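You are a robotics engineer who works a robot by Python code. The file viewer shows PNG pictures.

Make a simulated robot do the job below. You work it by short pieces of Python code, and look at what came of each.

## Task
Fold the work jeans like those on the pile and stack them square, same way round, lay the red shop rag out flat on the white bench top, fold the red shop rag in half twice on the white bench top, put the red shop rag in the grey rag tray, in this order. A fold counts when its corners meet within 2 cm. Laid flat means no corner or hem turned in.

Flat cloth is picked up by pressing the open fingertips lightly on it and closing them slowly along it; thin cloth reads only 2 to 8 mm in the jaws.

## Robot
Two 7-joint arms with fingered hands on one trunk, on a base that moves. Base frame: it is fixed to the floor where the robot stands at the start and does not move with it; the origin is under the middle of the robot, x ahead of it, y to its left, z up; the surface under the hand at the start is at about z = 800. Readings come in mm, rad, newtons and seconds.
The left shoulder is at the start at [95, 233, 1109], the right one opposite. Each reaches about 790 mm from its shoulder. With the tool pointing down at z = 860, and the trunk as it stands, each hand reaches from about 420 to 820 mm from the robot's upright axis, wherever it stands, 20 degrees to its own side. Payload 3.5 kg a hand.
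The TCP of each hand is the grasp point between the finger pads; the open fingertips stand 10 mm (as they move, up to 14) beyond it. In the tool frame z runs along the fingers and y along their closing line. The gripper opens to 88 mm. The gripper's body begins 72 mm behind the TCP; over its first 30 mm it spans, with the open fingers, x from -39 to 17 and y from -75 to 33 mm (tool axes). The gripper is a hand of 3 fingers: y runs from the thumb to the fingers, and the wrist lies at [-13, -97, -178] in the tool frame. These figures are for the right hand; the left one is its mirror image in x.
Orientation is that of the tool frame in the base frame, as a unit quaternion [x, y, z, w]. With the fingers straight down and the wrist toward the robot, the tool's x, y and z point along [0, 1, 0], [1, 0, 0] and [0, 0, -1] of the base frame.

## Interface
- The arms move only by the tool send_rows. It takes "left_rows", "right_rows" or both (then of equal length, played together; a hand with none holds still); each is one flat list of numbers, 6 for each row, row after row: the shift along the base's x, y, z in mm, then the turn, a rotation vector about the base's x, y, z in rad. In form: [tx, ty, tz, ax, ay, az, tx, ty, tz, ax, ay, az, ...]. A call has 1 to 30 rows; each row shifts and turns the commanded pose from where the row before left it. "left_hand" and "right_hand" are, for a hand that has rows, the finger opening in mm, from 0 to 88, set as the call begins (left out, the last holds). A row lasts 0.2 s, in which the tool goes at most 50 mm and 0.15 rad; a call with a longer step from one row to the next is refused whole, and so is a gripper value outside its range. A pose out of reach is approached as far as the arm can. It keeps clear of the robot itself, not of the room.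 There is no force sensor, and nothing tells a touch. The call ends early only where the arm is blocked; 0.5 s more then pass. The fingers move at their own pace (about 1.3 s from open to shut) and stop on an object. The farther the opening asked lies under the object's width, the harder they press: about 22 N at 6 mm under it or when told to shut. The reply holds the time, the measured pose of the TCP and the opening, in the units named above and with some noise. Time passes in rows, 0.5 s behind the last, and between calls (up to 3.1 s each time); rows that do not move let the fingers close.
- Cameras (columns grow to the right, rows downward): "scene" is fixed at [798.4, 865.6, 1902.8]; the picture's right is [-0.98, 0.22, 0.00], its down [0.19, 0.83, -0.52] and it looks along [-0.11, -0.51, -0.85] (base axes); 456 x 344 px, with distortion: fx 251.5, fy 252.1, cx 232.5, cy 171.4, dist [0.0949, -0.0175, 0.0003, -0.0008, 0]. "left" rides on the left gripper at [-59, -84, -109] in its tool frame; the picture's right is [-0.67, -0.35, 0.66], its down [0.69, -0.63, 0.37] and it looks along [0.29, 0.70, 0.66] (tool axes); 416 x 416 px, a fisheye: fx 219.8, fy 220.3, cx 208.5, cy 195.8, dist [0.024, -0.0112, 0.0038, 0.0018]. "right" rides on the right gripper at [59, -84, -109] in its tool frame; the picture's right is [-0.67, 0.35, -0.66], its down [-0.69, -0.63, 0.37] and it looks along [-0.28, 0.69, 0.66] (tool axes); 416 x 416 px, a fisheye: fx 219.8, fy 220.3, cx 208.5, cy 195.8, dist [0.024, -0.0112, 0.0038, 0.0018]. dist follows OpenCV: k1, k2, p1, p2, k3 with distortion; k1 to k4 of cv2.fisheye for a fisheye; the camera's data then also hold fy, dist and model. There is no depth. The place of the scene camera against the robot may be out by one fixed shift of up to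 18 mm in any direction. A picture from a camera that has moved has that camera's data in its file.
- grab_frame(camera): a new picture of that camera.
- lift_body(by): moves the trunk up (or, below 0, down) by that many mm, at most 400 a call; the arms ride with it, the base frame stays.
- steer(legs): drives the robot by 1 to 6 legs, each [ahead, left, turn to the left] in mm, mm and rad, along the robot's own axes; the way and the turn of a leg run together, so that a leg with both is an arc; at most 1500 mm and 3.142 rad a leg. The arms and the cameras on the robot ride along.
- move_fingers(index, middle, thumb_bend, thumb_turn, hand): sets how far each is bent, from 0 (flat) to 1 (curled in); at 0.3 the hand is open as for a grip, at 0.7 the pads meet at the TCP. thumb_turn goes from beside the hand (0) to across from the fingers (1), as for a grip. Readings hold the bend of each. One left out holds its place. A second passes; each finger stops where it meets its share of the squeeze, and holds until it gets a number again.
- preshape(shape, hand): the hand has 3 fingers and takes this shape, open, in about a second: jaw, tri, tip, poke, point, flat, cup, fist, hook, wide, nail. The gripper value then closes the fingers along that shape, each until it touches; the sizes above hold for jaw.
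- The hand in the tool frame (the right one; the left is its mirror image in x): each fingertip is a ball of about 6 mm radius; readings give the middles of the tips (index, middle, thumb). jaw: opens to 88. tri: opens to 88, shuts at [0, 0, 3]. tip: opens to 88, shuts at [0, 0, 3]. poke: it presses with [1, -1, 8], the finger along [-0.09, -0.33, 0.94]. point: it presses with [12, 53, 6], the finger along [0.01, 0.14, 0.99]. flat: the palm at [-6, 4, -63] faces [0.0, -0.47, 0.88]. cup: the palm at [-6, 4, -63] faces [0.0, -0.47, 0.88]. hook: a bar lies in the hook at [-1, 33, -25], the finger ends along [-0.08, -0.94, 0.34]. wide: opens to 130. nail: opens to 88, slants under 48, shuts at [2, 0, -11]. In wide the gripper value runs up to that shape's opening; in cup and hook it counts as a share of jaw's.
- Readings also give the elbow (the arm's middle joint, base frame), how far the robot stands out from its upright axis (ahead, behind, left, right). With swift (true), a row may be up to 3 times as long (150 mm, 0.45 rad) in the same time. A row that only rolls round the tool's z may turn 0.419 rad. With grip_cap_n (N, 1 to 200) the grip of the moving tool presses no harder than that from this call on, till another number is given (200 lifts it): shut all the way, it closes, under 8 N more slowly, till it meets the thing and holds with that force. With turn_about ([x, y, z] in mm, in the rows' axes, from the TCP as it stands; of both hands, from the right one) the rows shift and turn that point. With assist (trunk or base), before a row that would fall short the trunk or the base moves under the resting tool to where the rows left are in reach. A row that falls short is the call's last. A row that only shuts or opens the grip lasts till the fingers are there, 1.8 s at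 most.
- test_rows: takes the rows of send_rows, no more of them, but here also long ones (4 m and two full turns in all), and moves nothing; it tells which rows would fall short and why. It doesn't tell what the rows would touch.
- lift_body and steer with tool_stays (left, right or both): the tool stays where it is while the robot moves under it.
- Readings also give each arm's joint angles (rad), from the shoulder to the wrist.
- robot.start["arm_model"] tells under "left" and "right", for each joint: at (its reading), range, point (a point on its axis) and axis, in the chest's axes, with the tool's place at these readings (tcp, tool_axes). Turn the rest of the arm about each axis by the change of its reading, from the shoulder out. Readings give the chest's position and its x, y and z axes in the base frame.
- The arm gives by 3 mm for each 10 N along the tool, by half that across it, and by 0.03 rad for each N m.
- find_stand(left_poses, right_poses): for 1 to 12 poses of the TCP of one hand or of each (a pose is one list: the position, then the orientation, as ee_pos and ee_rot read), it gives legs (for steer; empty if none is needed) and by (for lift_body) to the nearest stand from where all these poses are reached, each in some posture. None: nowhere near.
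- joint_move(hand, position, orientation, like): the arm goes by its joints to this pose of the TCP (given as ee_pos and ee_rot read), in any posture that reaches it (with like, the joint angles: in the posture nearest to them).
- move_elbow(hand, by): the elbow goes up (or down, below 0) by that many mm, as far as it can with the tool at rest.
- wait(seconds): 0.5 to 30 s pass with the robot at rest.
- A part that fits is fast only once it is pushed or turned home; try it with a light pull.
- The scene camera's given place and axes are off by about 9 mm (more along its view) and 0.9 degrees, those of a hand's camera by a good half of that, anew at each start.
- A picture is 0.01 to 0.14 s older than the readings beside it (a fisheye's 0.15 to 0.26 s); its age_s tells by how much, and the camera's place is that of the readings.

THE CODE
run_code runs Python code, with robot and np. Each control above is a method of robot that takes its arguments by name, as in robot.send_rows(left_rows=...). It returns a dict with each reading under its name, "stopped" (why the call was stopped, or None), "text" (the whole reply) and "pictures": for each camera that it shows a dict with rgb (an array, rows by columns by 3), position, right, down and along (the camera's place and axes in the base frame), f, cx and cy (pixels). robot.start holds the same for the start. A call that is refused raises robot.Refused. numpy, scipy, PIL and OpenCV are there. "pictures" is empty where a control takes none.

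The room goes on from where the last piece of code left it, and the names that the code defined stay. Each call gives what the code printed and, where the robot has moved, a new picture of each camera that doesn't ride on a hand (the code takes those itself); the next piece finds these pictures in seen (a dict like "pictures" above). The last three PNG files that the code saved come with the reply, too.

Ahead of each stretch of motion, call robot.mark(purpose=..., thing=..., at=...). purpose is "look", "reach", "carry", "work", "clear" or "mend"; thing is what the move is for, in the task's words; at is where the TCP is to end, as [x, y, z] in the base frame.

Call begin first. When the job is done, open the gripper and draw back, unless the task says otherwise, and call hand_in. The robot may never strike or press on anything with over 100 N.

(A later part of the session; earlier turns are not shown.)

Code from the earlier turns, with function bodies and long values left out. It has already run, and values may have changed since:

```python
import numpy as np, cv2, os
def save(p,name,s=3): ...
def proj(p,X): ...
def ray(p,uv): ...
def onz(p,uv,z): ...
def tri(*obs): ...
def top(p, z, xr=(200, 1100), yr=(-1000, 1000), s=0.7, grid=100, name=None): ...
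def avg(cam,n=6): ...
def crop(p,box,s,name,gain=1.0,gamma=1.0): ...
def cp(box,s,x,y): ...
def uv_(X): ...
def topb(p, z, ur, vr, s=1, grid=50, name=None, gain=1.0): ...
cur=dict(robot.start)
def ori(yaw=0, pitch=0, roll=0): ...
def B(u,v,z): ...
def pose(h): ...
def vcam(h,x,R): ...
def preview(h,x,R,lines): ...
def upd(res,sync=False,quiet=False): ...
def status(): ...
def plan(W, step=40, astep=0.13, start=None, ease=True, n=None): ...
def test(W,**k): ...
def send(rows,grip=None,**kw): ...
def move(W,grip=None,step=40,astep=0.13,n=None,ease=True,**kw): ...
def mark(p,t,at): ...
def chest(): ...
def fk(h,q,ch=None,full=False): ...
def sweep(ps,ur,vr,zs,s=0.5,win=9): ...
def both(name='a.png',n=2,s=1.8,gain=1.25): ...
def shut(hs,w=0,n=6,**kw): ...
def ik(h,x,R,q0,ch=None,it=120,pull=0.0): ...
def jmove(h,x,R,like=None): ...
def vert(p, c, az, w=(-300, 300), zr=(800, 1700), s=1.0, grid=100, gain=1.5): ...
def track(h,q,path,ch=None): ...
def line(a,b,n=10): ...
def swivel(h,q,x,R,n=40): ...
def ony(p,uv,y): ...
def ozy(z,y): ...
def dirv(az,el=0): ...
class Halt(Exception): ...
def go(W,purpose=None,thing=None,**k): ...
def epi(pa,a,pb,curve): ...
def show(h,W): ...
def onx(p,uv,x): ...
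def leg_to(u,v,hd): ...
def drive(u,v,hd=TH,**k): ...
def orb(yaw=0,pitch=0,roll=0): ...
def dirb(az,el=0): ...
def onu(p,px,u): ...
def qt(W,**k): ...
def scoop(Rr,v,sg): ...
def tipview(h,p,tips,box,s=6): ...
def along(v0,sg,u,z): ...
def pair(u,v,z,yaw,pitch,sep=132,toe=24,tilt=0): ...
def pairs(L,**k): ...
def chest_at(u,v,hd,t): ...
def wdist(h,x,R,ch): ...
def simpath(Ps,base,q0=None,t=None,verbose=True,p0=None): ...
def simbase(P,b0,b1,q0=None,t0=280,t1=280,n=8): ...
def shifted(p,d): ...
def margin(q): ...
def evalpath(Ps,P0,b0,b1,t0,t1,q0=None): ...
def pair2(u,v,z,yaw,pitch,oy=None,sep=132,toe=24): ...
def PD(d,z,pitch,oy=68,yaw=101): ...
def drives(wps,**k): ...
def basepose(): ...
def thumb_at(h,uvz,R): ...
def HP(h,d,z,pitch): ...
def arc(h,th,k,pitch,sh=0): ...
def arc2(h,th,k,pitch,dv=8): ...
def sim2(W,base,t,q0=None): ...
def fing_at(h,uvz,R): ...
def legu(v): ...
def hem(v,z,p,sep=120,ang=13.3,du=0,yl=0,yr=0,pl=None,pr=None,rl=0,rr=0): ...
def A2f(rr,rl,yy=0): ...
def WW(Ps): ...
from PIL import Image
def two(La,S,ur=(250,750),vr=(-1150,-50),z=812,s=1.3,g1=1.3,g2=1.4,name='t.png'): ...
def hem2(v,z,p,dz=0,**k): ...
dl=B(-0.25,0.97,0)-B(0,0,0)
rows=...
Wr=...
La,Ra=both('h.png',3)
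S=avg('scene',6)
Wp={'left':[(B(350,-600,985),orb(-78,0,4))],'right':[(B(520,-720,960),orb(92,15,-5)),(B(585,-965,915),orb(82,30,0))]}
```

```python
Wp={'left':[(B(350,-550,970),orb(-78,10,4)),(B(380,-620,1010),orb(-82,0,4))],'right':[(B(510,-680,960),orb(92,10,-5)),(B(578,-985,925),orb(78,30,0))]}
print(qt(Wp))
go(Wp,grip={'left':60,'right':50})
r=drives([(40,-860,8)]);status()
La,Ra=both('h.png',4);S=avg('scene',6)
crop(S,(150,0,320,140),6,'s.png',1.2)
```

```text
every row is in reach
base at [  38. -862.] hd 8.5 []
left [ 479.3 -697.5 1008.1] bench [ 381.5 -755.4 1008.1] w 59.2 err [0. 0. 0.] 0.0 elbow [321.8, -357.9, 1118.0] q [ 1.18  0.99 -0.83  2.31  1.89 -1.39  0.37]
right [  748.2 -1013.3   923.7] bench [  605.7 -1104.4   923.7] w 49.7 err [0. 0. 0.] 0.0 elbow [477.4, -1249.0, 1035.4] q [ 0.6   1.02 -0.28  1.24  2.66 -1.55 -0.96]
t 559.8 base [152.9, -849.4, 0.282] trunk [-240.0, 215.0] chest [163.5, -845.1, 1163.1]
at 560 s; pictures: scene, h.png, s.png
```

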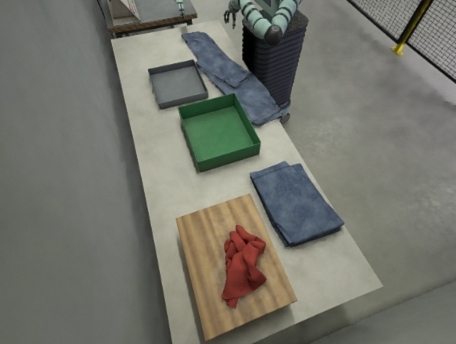

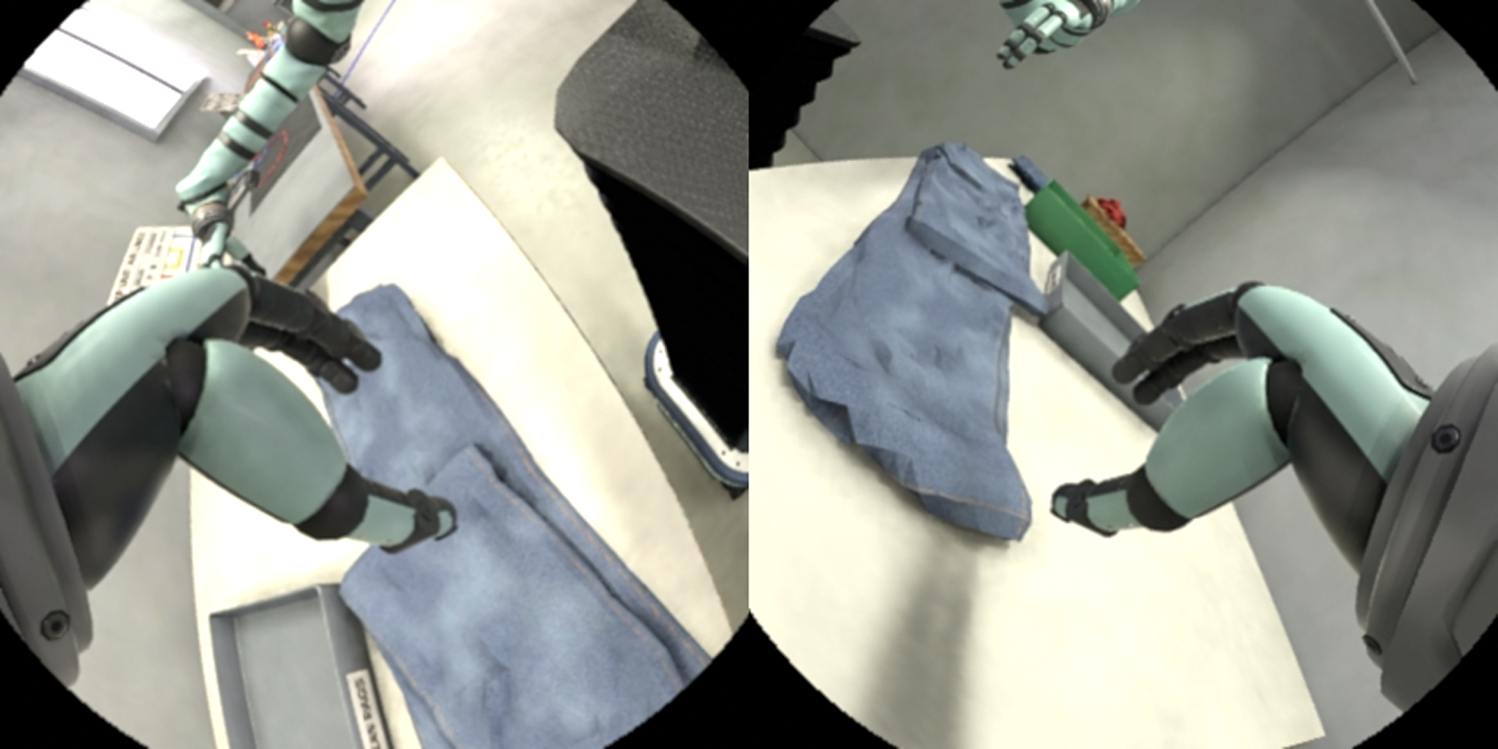

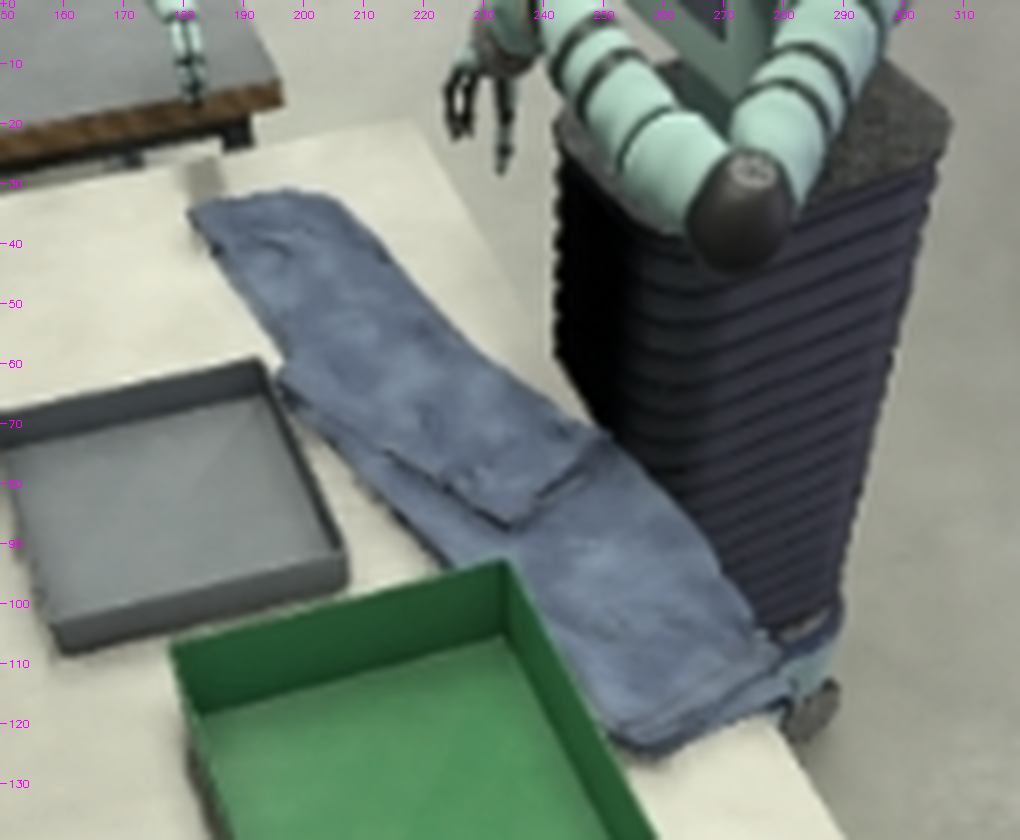

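```python
Ra=avg('right',8);La=avg('left',6)
crop(Ra,(0,120,190,320),5,'r.png',1.4)
a=topb(Ra,815,(350,720),(-1180,-700),2,50,None,1.3);b=topb(La,815,(350,720),(-1180,-700),2,50,None,1.3)
Image.fromarray(np.vstack([np.asarray(a),np.asarray(b)])).save('t.png')
X,e=tri((Ra,(152,300)),(S,(181.2,34.8)));print(uv_(X),e)
for z in(803,815,825,835,845): print(z,uv_(onz(Ra,(152,300),z)).round(),uv_(onz(S,(181.2,34.8),z)).round())
```

```text
[  631.2 -1083.5   820.5] [8.5, 8.5]
803 [  654. -1068.   803.] [  620. -1105.   803.]
815 [  645. -1079.   815.] [  623. -1085.   815.]
825 [  638. -1088.   825.] [  626. -1068.   825.]
835 [  630. -1097.   835.] [  628. -1051.   835.]
845 [  623. -1106.   845.] [  631. -1034.   845.]
at 560 s; pictures: r.png, t.png
```

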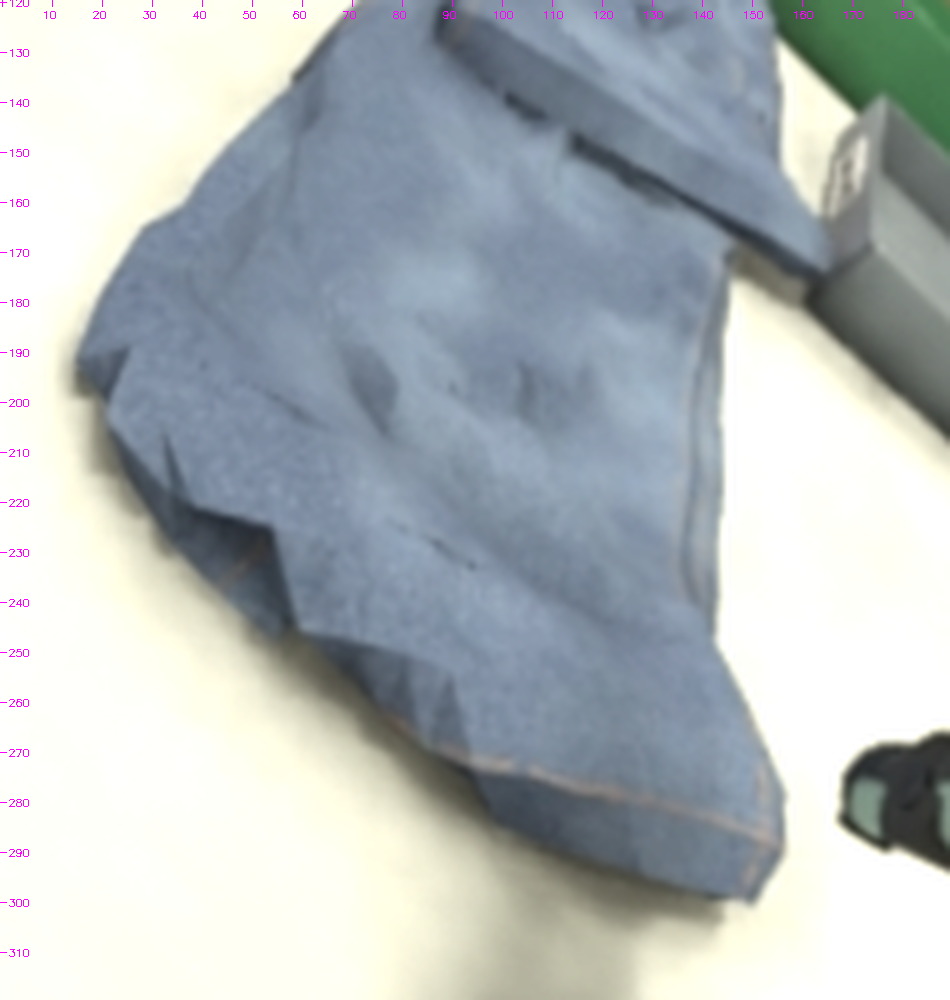

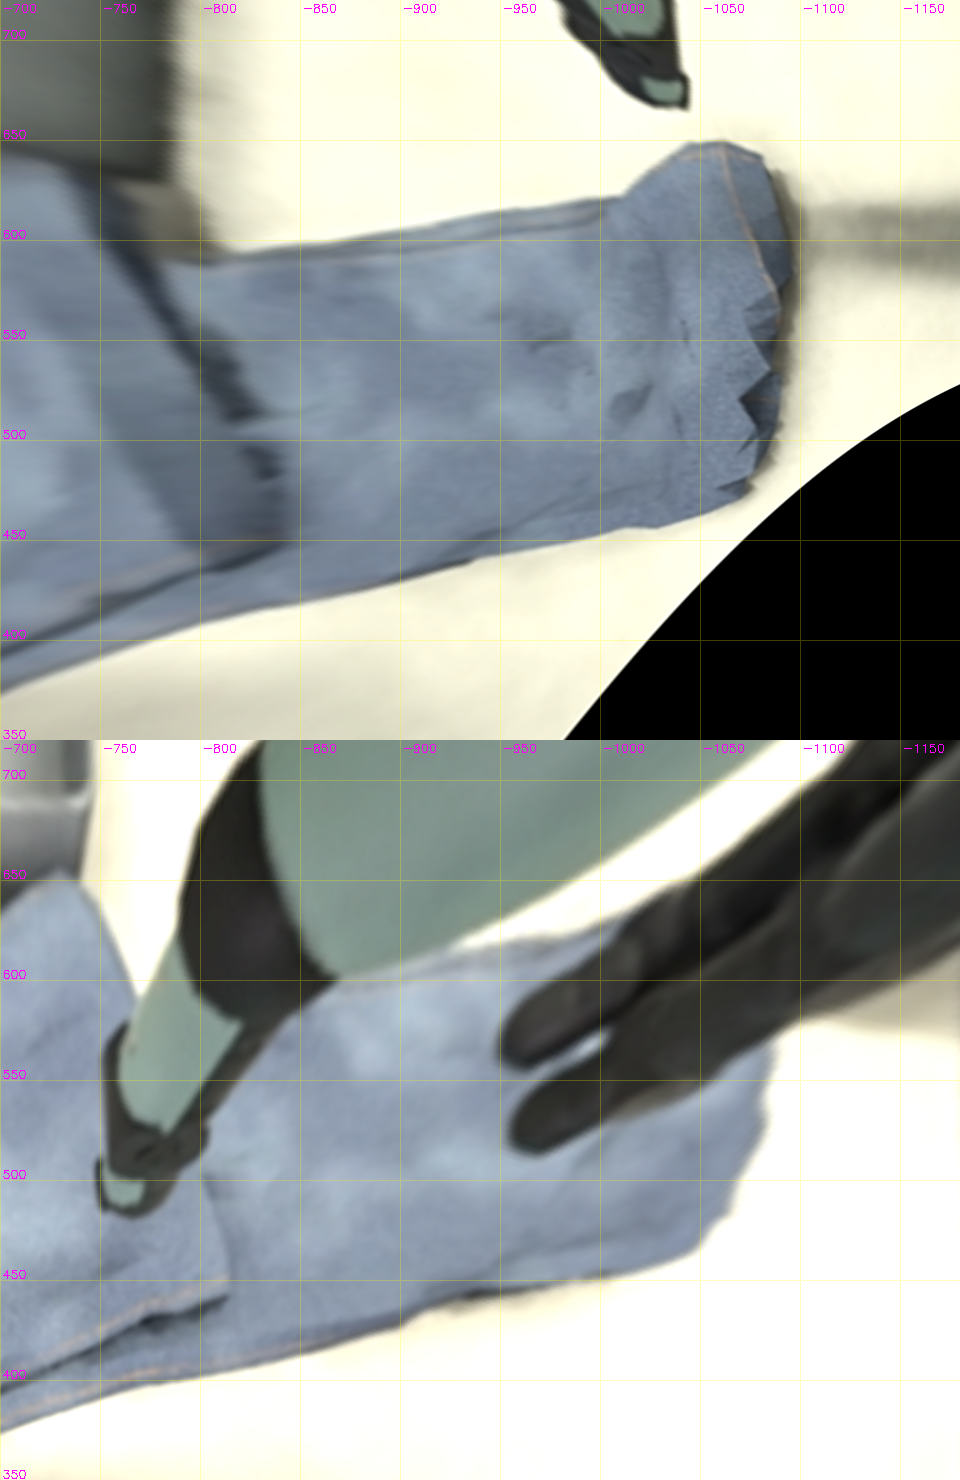

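```python
for px in[(142,248),(150,264),(157,279),(156,290),(150,300),(143,303)]:
    print(px,[tuple(uv_(onz(Ra,px,z)).round().astype(int).tolist()) for z in(802,812,822,832,842)])
print(cur['right_fingertips'])
Rs=orb(14,-42)
Wq={'right':[(B(625,-1075,900),orb(45,-10)),(fing_at('right',(668,-1042,822),Rs),Rs),(fing_at('right',(655,-1045,809),Rs),Rs),(fing_at('right',(606,-1057,809),Rs),Rs)]}
print(qt(Wq,step=20))
```

```text
(142, 248) [(629, -994, 802), (623, -1008, 812), (618, -1021, 822), (612, -1034, 832), (606, -1047, 842)]
(150, 264) [(646, -1013, 802), (639, -1025, 812), (632, -1037, 822), (625, -1050, 832), (619, -1062, 842)]
(157, 279) [(659, -1031, 802), (652, -1042, 812), (644, -1053, 822), (637, -1064, 832), (629, -1075, 842)]
(156, 290) [(659, -1049, 802), (651, -1059, 812), (644, -1069, 822), (636, -1079, 832), (629, -1090, 842)]
(150, 300) [(651, -1069, 802), (644, -1078, 812), (637, -1087, 822), (630, -1096, 832), (623, -1104, 842)]
(143, 303) [(642, -1078, 802), (636, -1086, 812), (629, -1095, 822), (623, -1103, 832), (616, -1111, 842)]
[[5.3, 30.6, 2.9], [-9.8, 30.6, 3.3], [0.0, -31.6, 3.1]]
every row is in reach
at 560 s; pictures: scene
```

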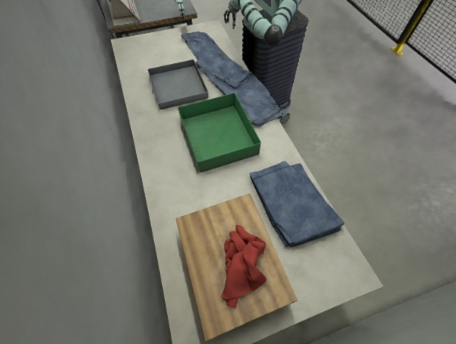

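```python
Wq={'right':[(B(630,-1075,900),orb(45,-10)),(fing_at('right',(672,-1042,824),Rs),Rs),(fing_at('right',(655,-1046,809),Rs),Rs),(fing_at('right',(612,-1056,809),Rs),Rs)]}
go(Wq,'reach','work jeans',step=20)
status()
La,Ra=both('h.png',3)
```

```text
left [ 478.4 -695.9 1011.2] bench [ 380.8 -753.7 1011.2] w 59.2 err [-0.9  1.6  3.1] 0.0 elbow [319.9, -355.8, 1120.4] q [ 1.18  0.99 -0.83  2.31  1.89 -1.39  0.38]
right [ 726.3 -969.   832.2] bench [  589.9 -1057.6   832.2] w 49.7 err [-1.6  1.   0.4] 0.006 elbow [560.9, -1149.0, 1090.2] q [ 1.16  0.88 -1.12  1.21  1.95 -1.76  0.98]
t 564.0 base [152.8, -849.2, 0.284] trunk [-240.0, 215.0] chest [165.5, -845.6, 1163.6]
at 564 s; pictures: scene, h.png
```

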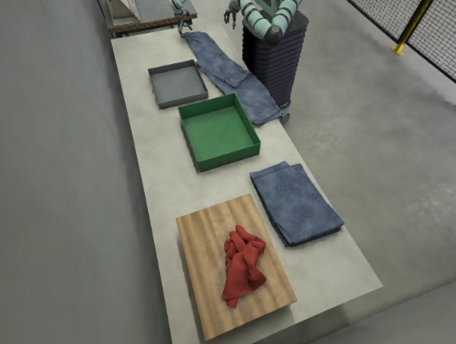

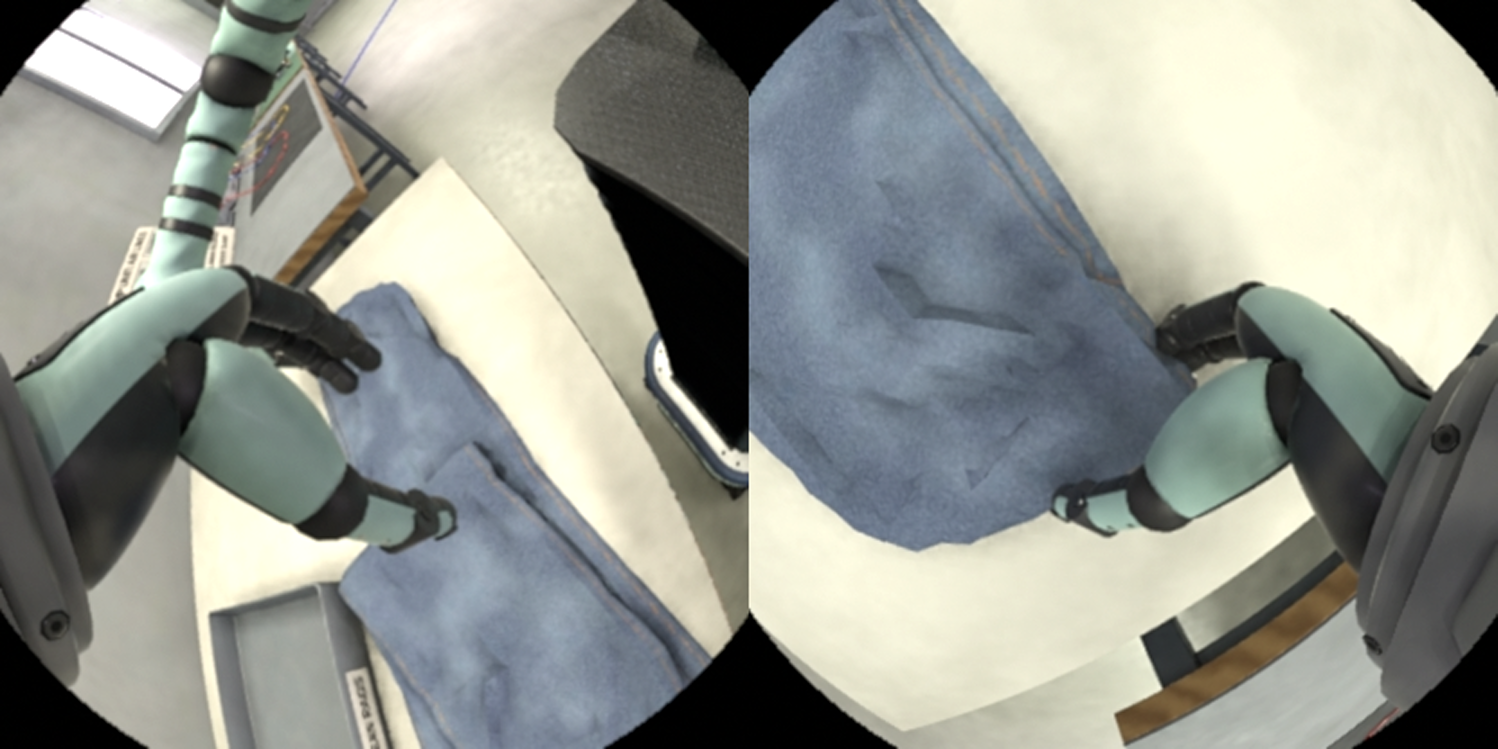

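```python
du=B(1,0.25,0)-B(0,0,0)
send({'right':np.array([np.r_[du*2,0,0,0]]*5+[np.zeros(6)]*3)},grip={'right':0},grip_cap_n=10)
Wq={'right':[(B(590,-1030,900),orb(14,-48)),(B(570,-955,1000),orb(14,-50))]}
go(Wq,'work','work jeans',step=25,grip_cap_n=10)
status()
La,Ra=both('h.png',3);S=avg('scene',4);crop(S,(150,0,320,140),6,'s.png',1.2)
```

```text
left [ 478.2 -695.6 1011.3] bench [ 380.7 -753.4 1011.3] w 59.2 err [-1.1  1.9  3.2] 0.0 elbow [319.9, -355.8, 1120.4] q [ 1.18  0.99 -0.83  2.31  1.89 -1.39  0.38]
right [ 691.8 -867.2 1000.8] bench [ 569.4 -952.1 1000.8] w 0.0 err [-1.   2.8  0.8] 0.007 elbow [588.3, -1081.9, 1189.5] q [ 1.59  0.8  -1.27  1.21  2.52 -2.18  1.42]
t 569.0 base [152.8, -849.2, 0.284] trunk [-240.0, 215.0] chest [165.5, -845.2, 1163.6]
at 570 s; pictures: scene, h.png, s.png
```

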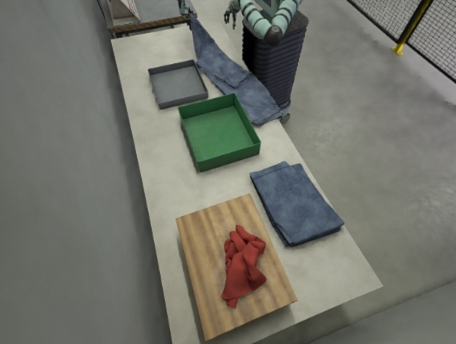

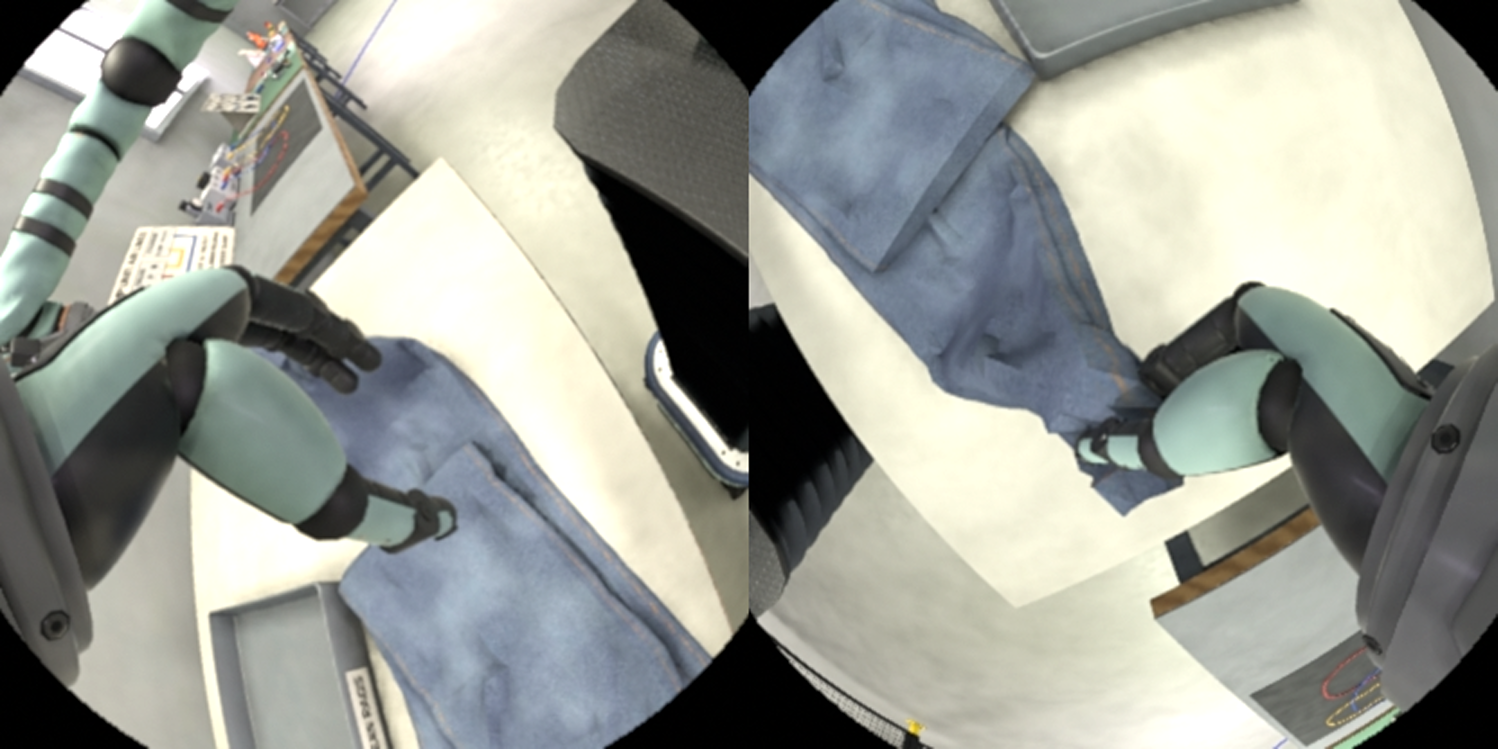

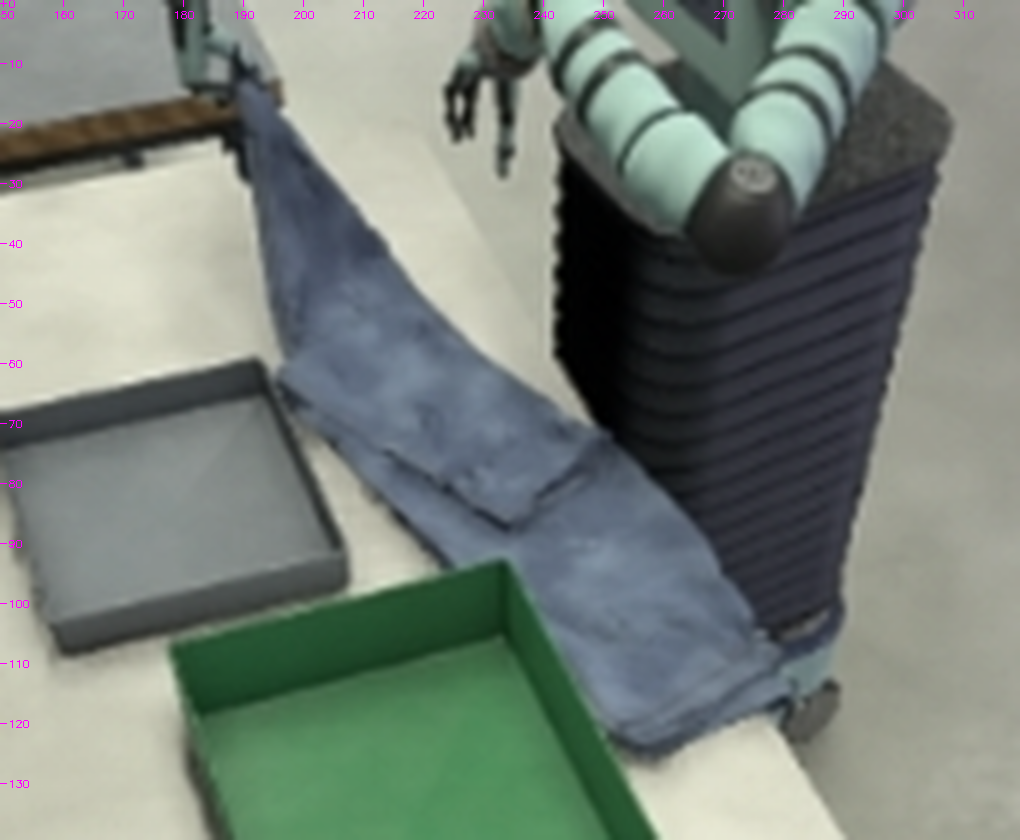

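```python
Ra=avg('right',6);La=avg('left',6)
crop(Ra,(60,100,260,300),5,'r.png',1.5)
a=topb(Ra,808,(350,720),(-1180,-700),2,50,None,1.3);b=topb(La,808,(350,720),(-1180,-700),2,50,None,1.3)
Image.fromarray(np.vstack([np.asarray(a),np.asarray(b)])).save('t.png')
print(uv_(Ra['position']),uv_(La['position']))
```

```text
[ 582.7 -887.9 1135. ] [ 298.6 -686.4 1114.2]
at 570 s; pictures: r.png, t.png
```

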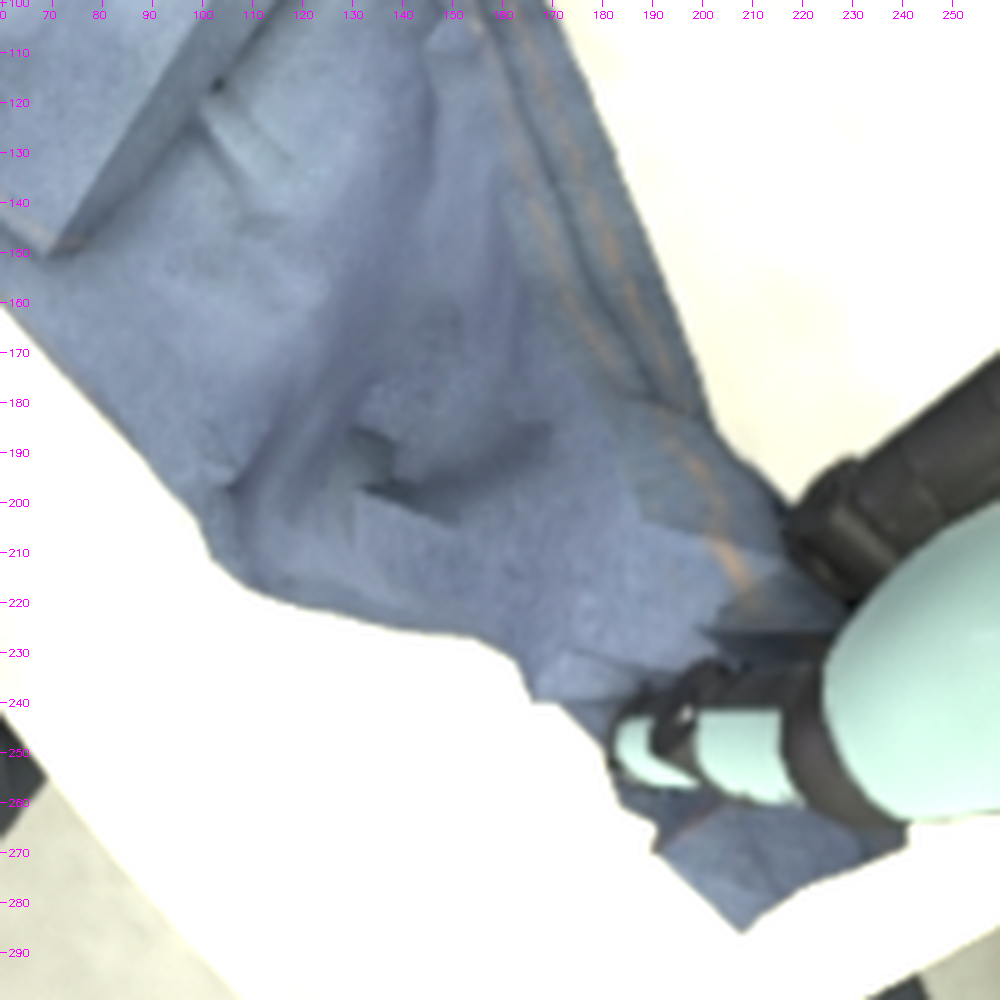

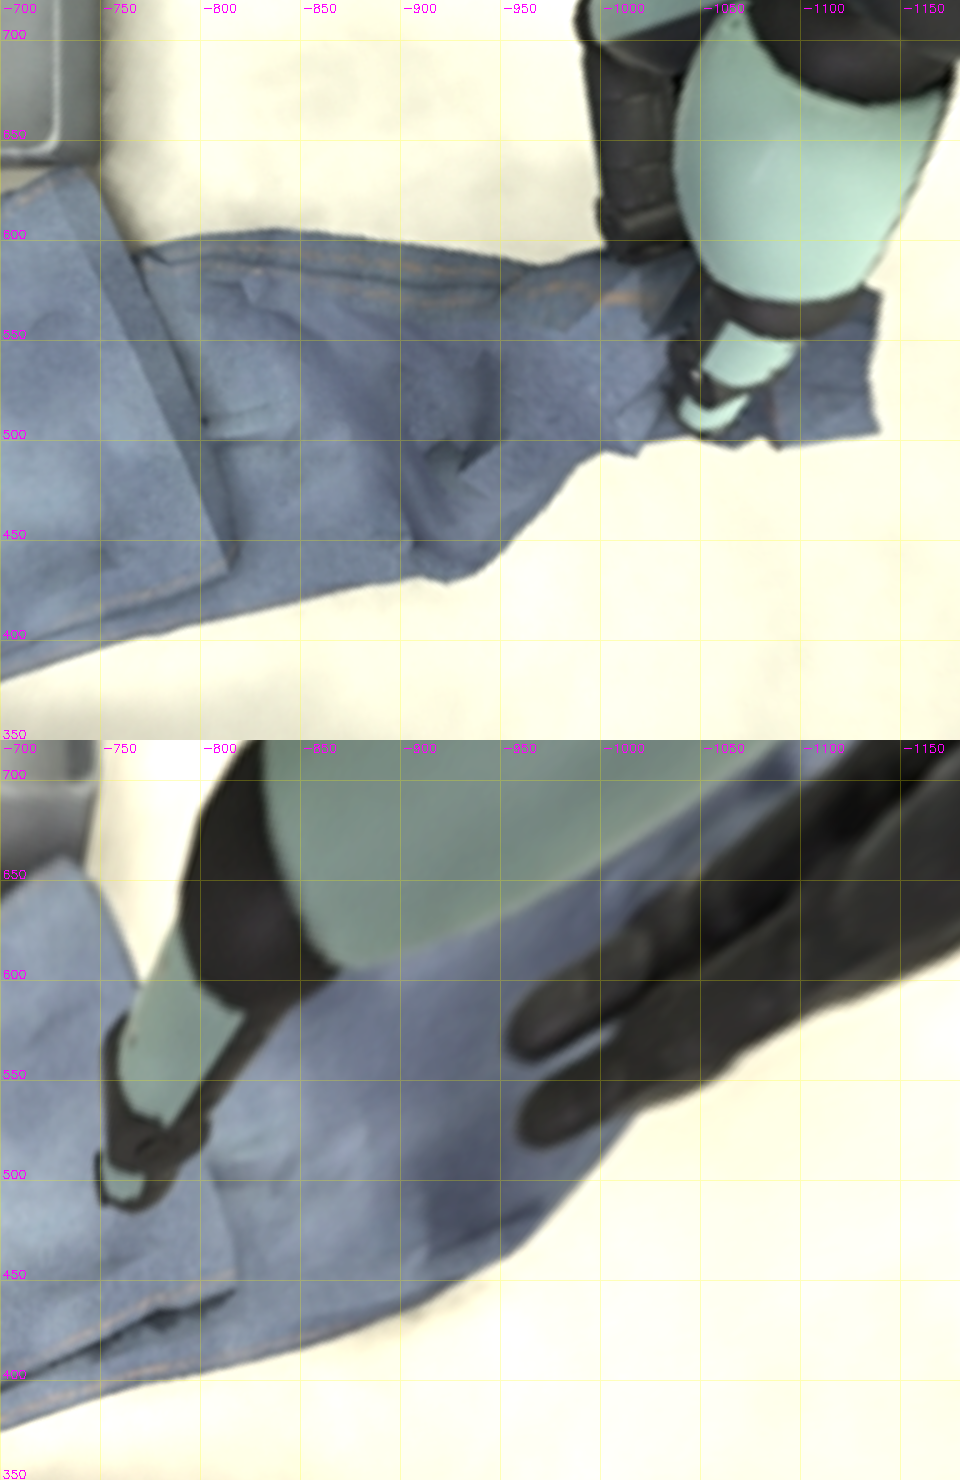

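```python
b0=basepose();print(b0)
P1={'right':(B(560,-850,1065),orb(5,-30)),'left':(B(350,-560,1030),orb(-70,0))}
q=simpath([P1],b0,t=65)
for b1 in[(30,-660,4),(30,-600,0),(30,-560,0)]:
  for yaw,p in[(-10,0),(-30,0),(-45,0),(-60,10),(-30,20)]:
    d=np.array(b1)-np.array(b0)
    print(b1,yaw,p,end=': ')
    simpath([{'right':(B(500,-540,900),orb(yaw,p))}],b1,q0=q,t=65)
import pprint
print([(j['range']) for j in robot.start['arm_model']['right']['joints']] if 'joints' in robot.start['arm_model']['right'] else robot.start['arm_model']['right'].keys())
```

```text
(np.float64(37.6), np.float64(-862.0), np.float64(8.572001381715378))
left [ 350. -560. 1030.] [ 0.61  1.68 -0.35  2.22  2.47 -1.24 -0.35] 0 0.0 wd 304 elb [  82. -318. 1201.]
right [ 560. -850. 1065.] [ 1.76  0.73 -1.25  1.39  2.27 -1.98  1.75] 0 0.0 wd 486 elb [  436. -1116.  1233.]
(30, -660, 4) -10 0: right [ 500. -540.  900.] [ 1.7   0.23 -1.57  1.51  1.52 -1.82  2.55] 0 0.0 wd 466 elb [ 406. -810. 1162.]
(30, -660, 4) -30 0: right [ 500. -540.  900.] [ 1.82  0.12 -1.68  1.34  1.8  -1.9   2.86] 0 0.0 wd 496 elb [ 392. -769. 1184.]
(30, -660, 4) -45 0: right [ 500. -540.  900.] [ 1.94  0.01 -1.84  1.17  2.08 -1.84  2.98] 0 0.0 wd 520 elb [ 373. -733. 1206.]
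(30, -660, 4) -60 10: right [ 500. -540.  900.] [ 2.12 -0.33 -2.32  0.8   2.66 -1.84  2.98] 0 0.0 wd 561 elb [ 309. -657. 1201.]
(30, -660, 4) -30 20: right [ 500. -540.  900.] [ 2.19 -0.2  -2.18  1.28  2.02 -1.64  2.98] 0 0.0 wd 503 elb [ 321. -674. 1237.]
(30, -600, 0) -10 0: right [ 500. -540.  900.] [ 1.65  0.34 -1.55  1.67  1.46 -1.82  2.52] 0 0.0 wd 437 elb [ 399. -812. 1157.]
(30, -600, 0) -30 0: right [ 500. -540.  900.] [ 1.79  0.23 -1.67  1.52  1.74 -1.9   2.86] 0 0.0 wd 465 elb [ 394. -768. 1186.]
(30, -600, 0) -45 0: right [ 500. -540.  900.] [ 1.98  0.11 -1.89  1.37  2.02 -1.75  2.98] 0 0.0 wd 489 elb [ 375. -721. 1227.]
(30, -600, 0) -60 10: right [ 500. -540.  900.] [ 2.22 -0.22 -2.3   1.1   2.54 -1.65  2.98] 0 0.0 wd 528 elb [ 315. -630. 1240.]
(30, -600, 0) -30 20: right [ 500. -540.  900.] [ 2.36 -0.22 -2.31  1.48  1.98 -1.37  2.98] 0 0.0 wd 468 elb [ 298. -623. 1272.]
(30, -560, 0) -10 0: right [ 500. -540.  900.] [ 1.61  0.47 -1.54  1.79  1.42 -1.84  2.52] 0 0.0 wd 411 elb [ 400. -812. 1155.]
(30, -560, 0) -30 0: right [ 500. -540.  900.] [ 1.76  0.36 -1.67  1.66  1.7  -1.91  2.89] 0 0.0 wd 438 elb [ 400. -768. 1188.]
(30, -560, 0) -45 0: right [ 500. -540.  900.] [ 2.05  0.21 -1.99  1.53  1.99 -1.61  2.98] 0 0.0 wd 462 elb [ 378. -704. 1253.]
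(30, -560, 0) -60 10: right [ 500. -540.  900.] [ 2.28 -0.14 -2.35  1.3   2.48 -1.5   2.98] 0 0.0 wd 499 elb [ 320. -604. 1266.]
(30, -560, 0) -30 20: right [ 500. -540.  900.] [ 2.51 -0.28 -2.46  1.63  1.98 -1.07  2.98] 0 0.0 wd 438 elb [ 267. -564. 1290.]
dict_keys(['at', 'range', 'point', 'axis', 'slides', 'tcp', 'tool_axes'])
at 570 s; pictures: none, as the robot has not moved
```

```python
Wq={'right':[(B(555,-880,1045),orb(8,-38)),(B(535,-790,1055),orb(-5,-22))],'left':[(B(370,-640,1040),orb(-70,0)),(B(380,-520,1060),orb(-55,0))]}
go(Wq,'work','work jeans',step=30,grip_cap_n=10)
r=drives([(30,-660,4)],tool_stays='right');status()
Wq={'right':[(B(505,-660,1010),orb(-22,-8)),(B(480,-550,900),orb(-32,0))]}
print(qt(Wq,step=25))
La,Ra=both('h.png',3);S=avg('scene',4);crop(S,(150,0,320,140),6,'s.png',1.2)
```

```text
base at [  32. -658.] hd 3.4 []
left [ 442.8 -296.3 1061.8] bench [ 399.1 -353.  1061.8] w 59.2 err [0. 0. 0.] 0.0 elbow [121.4, -113.4, 1244.1] q [ 0.64  1.83 -0.36  2.15  2.5  -1.14 -0.26]
right [ 637.  -716.  1056.3] bench [ 535.3 -794.9 1056.3] w 0.0 err [0. 0. 0.] 0.0 elbow [501.5, -993.8, 1240.8] q [ 1.69  1.1  -1.26  1.81  2.13 -1.85  1.82]
t 577.7 base [120.2, -647.9, 0.194] trunk [-239.0, 216.0] chest [130.8, -648.7, 1162.0]
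every row is in reach
at 578 s; pictures: scene, h.png, s.png
```

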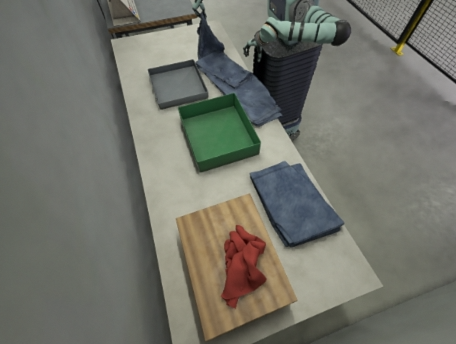

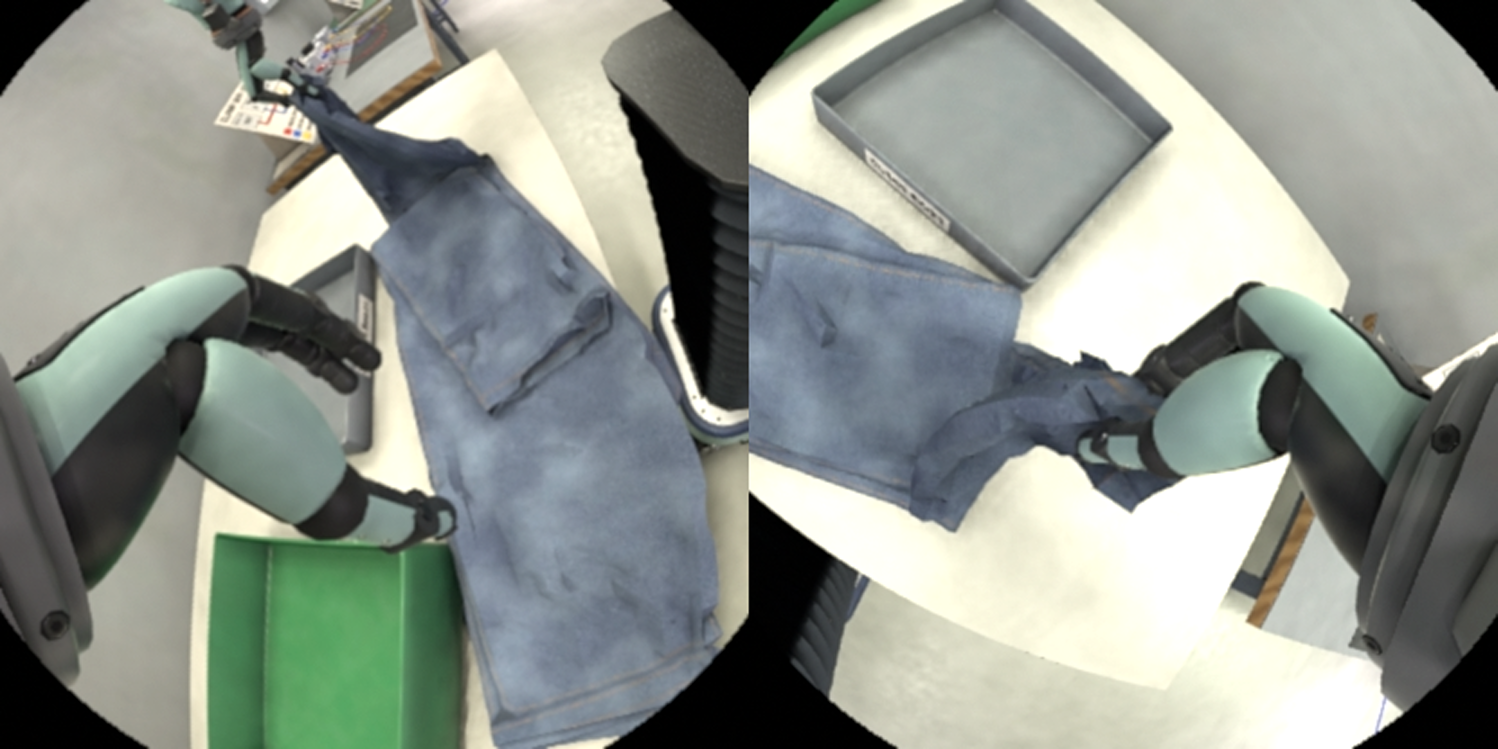

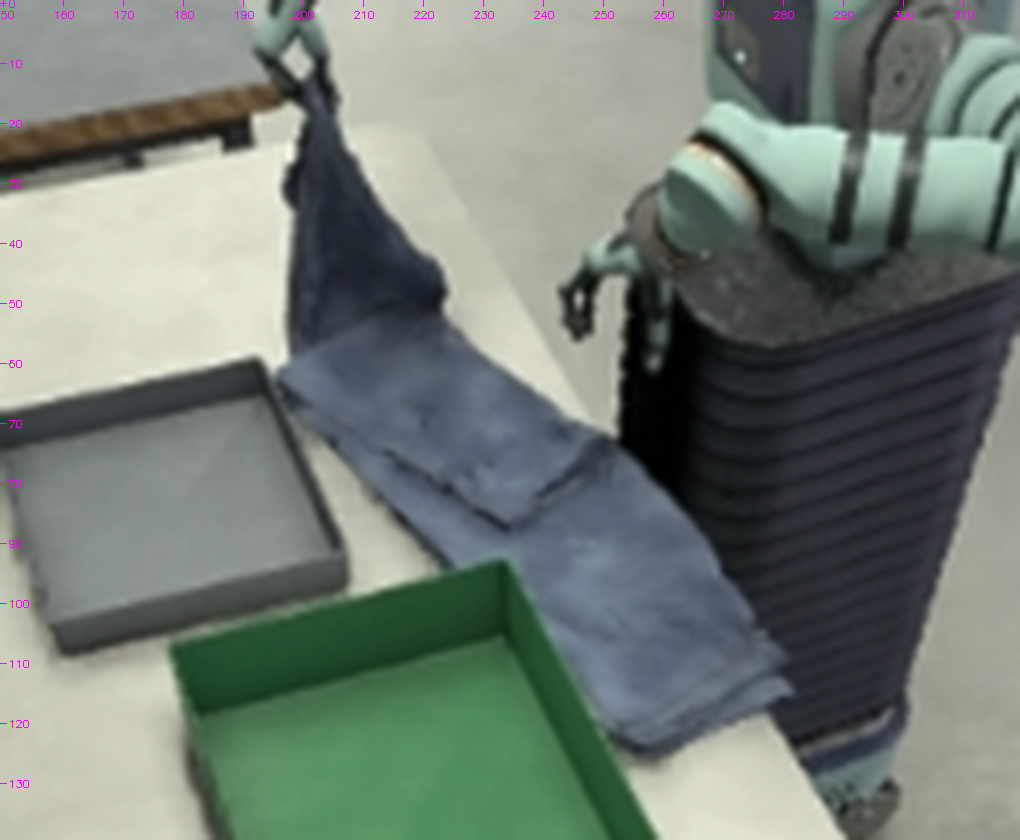

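```python
Lref=avg('left',8);Sref=avg('scene',8)
topb(Lref,815,(240,680),(-900,-50),1.7,50,'t.png',1.3)
go(Wq,'work','work jeans',step=25,grip_cap_n=10)
La,Ra=both('h.png',3);S=avg('scene',4);crop(S,(150,0,320,140),6,'s.png',1.2)
```

```text
at 582 s; pictures: scene, t.png, h.png, s.png
```

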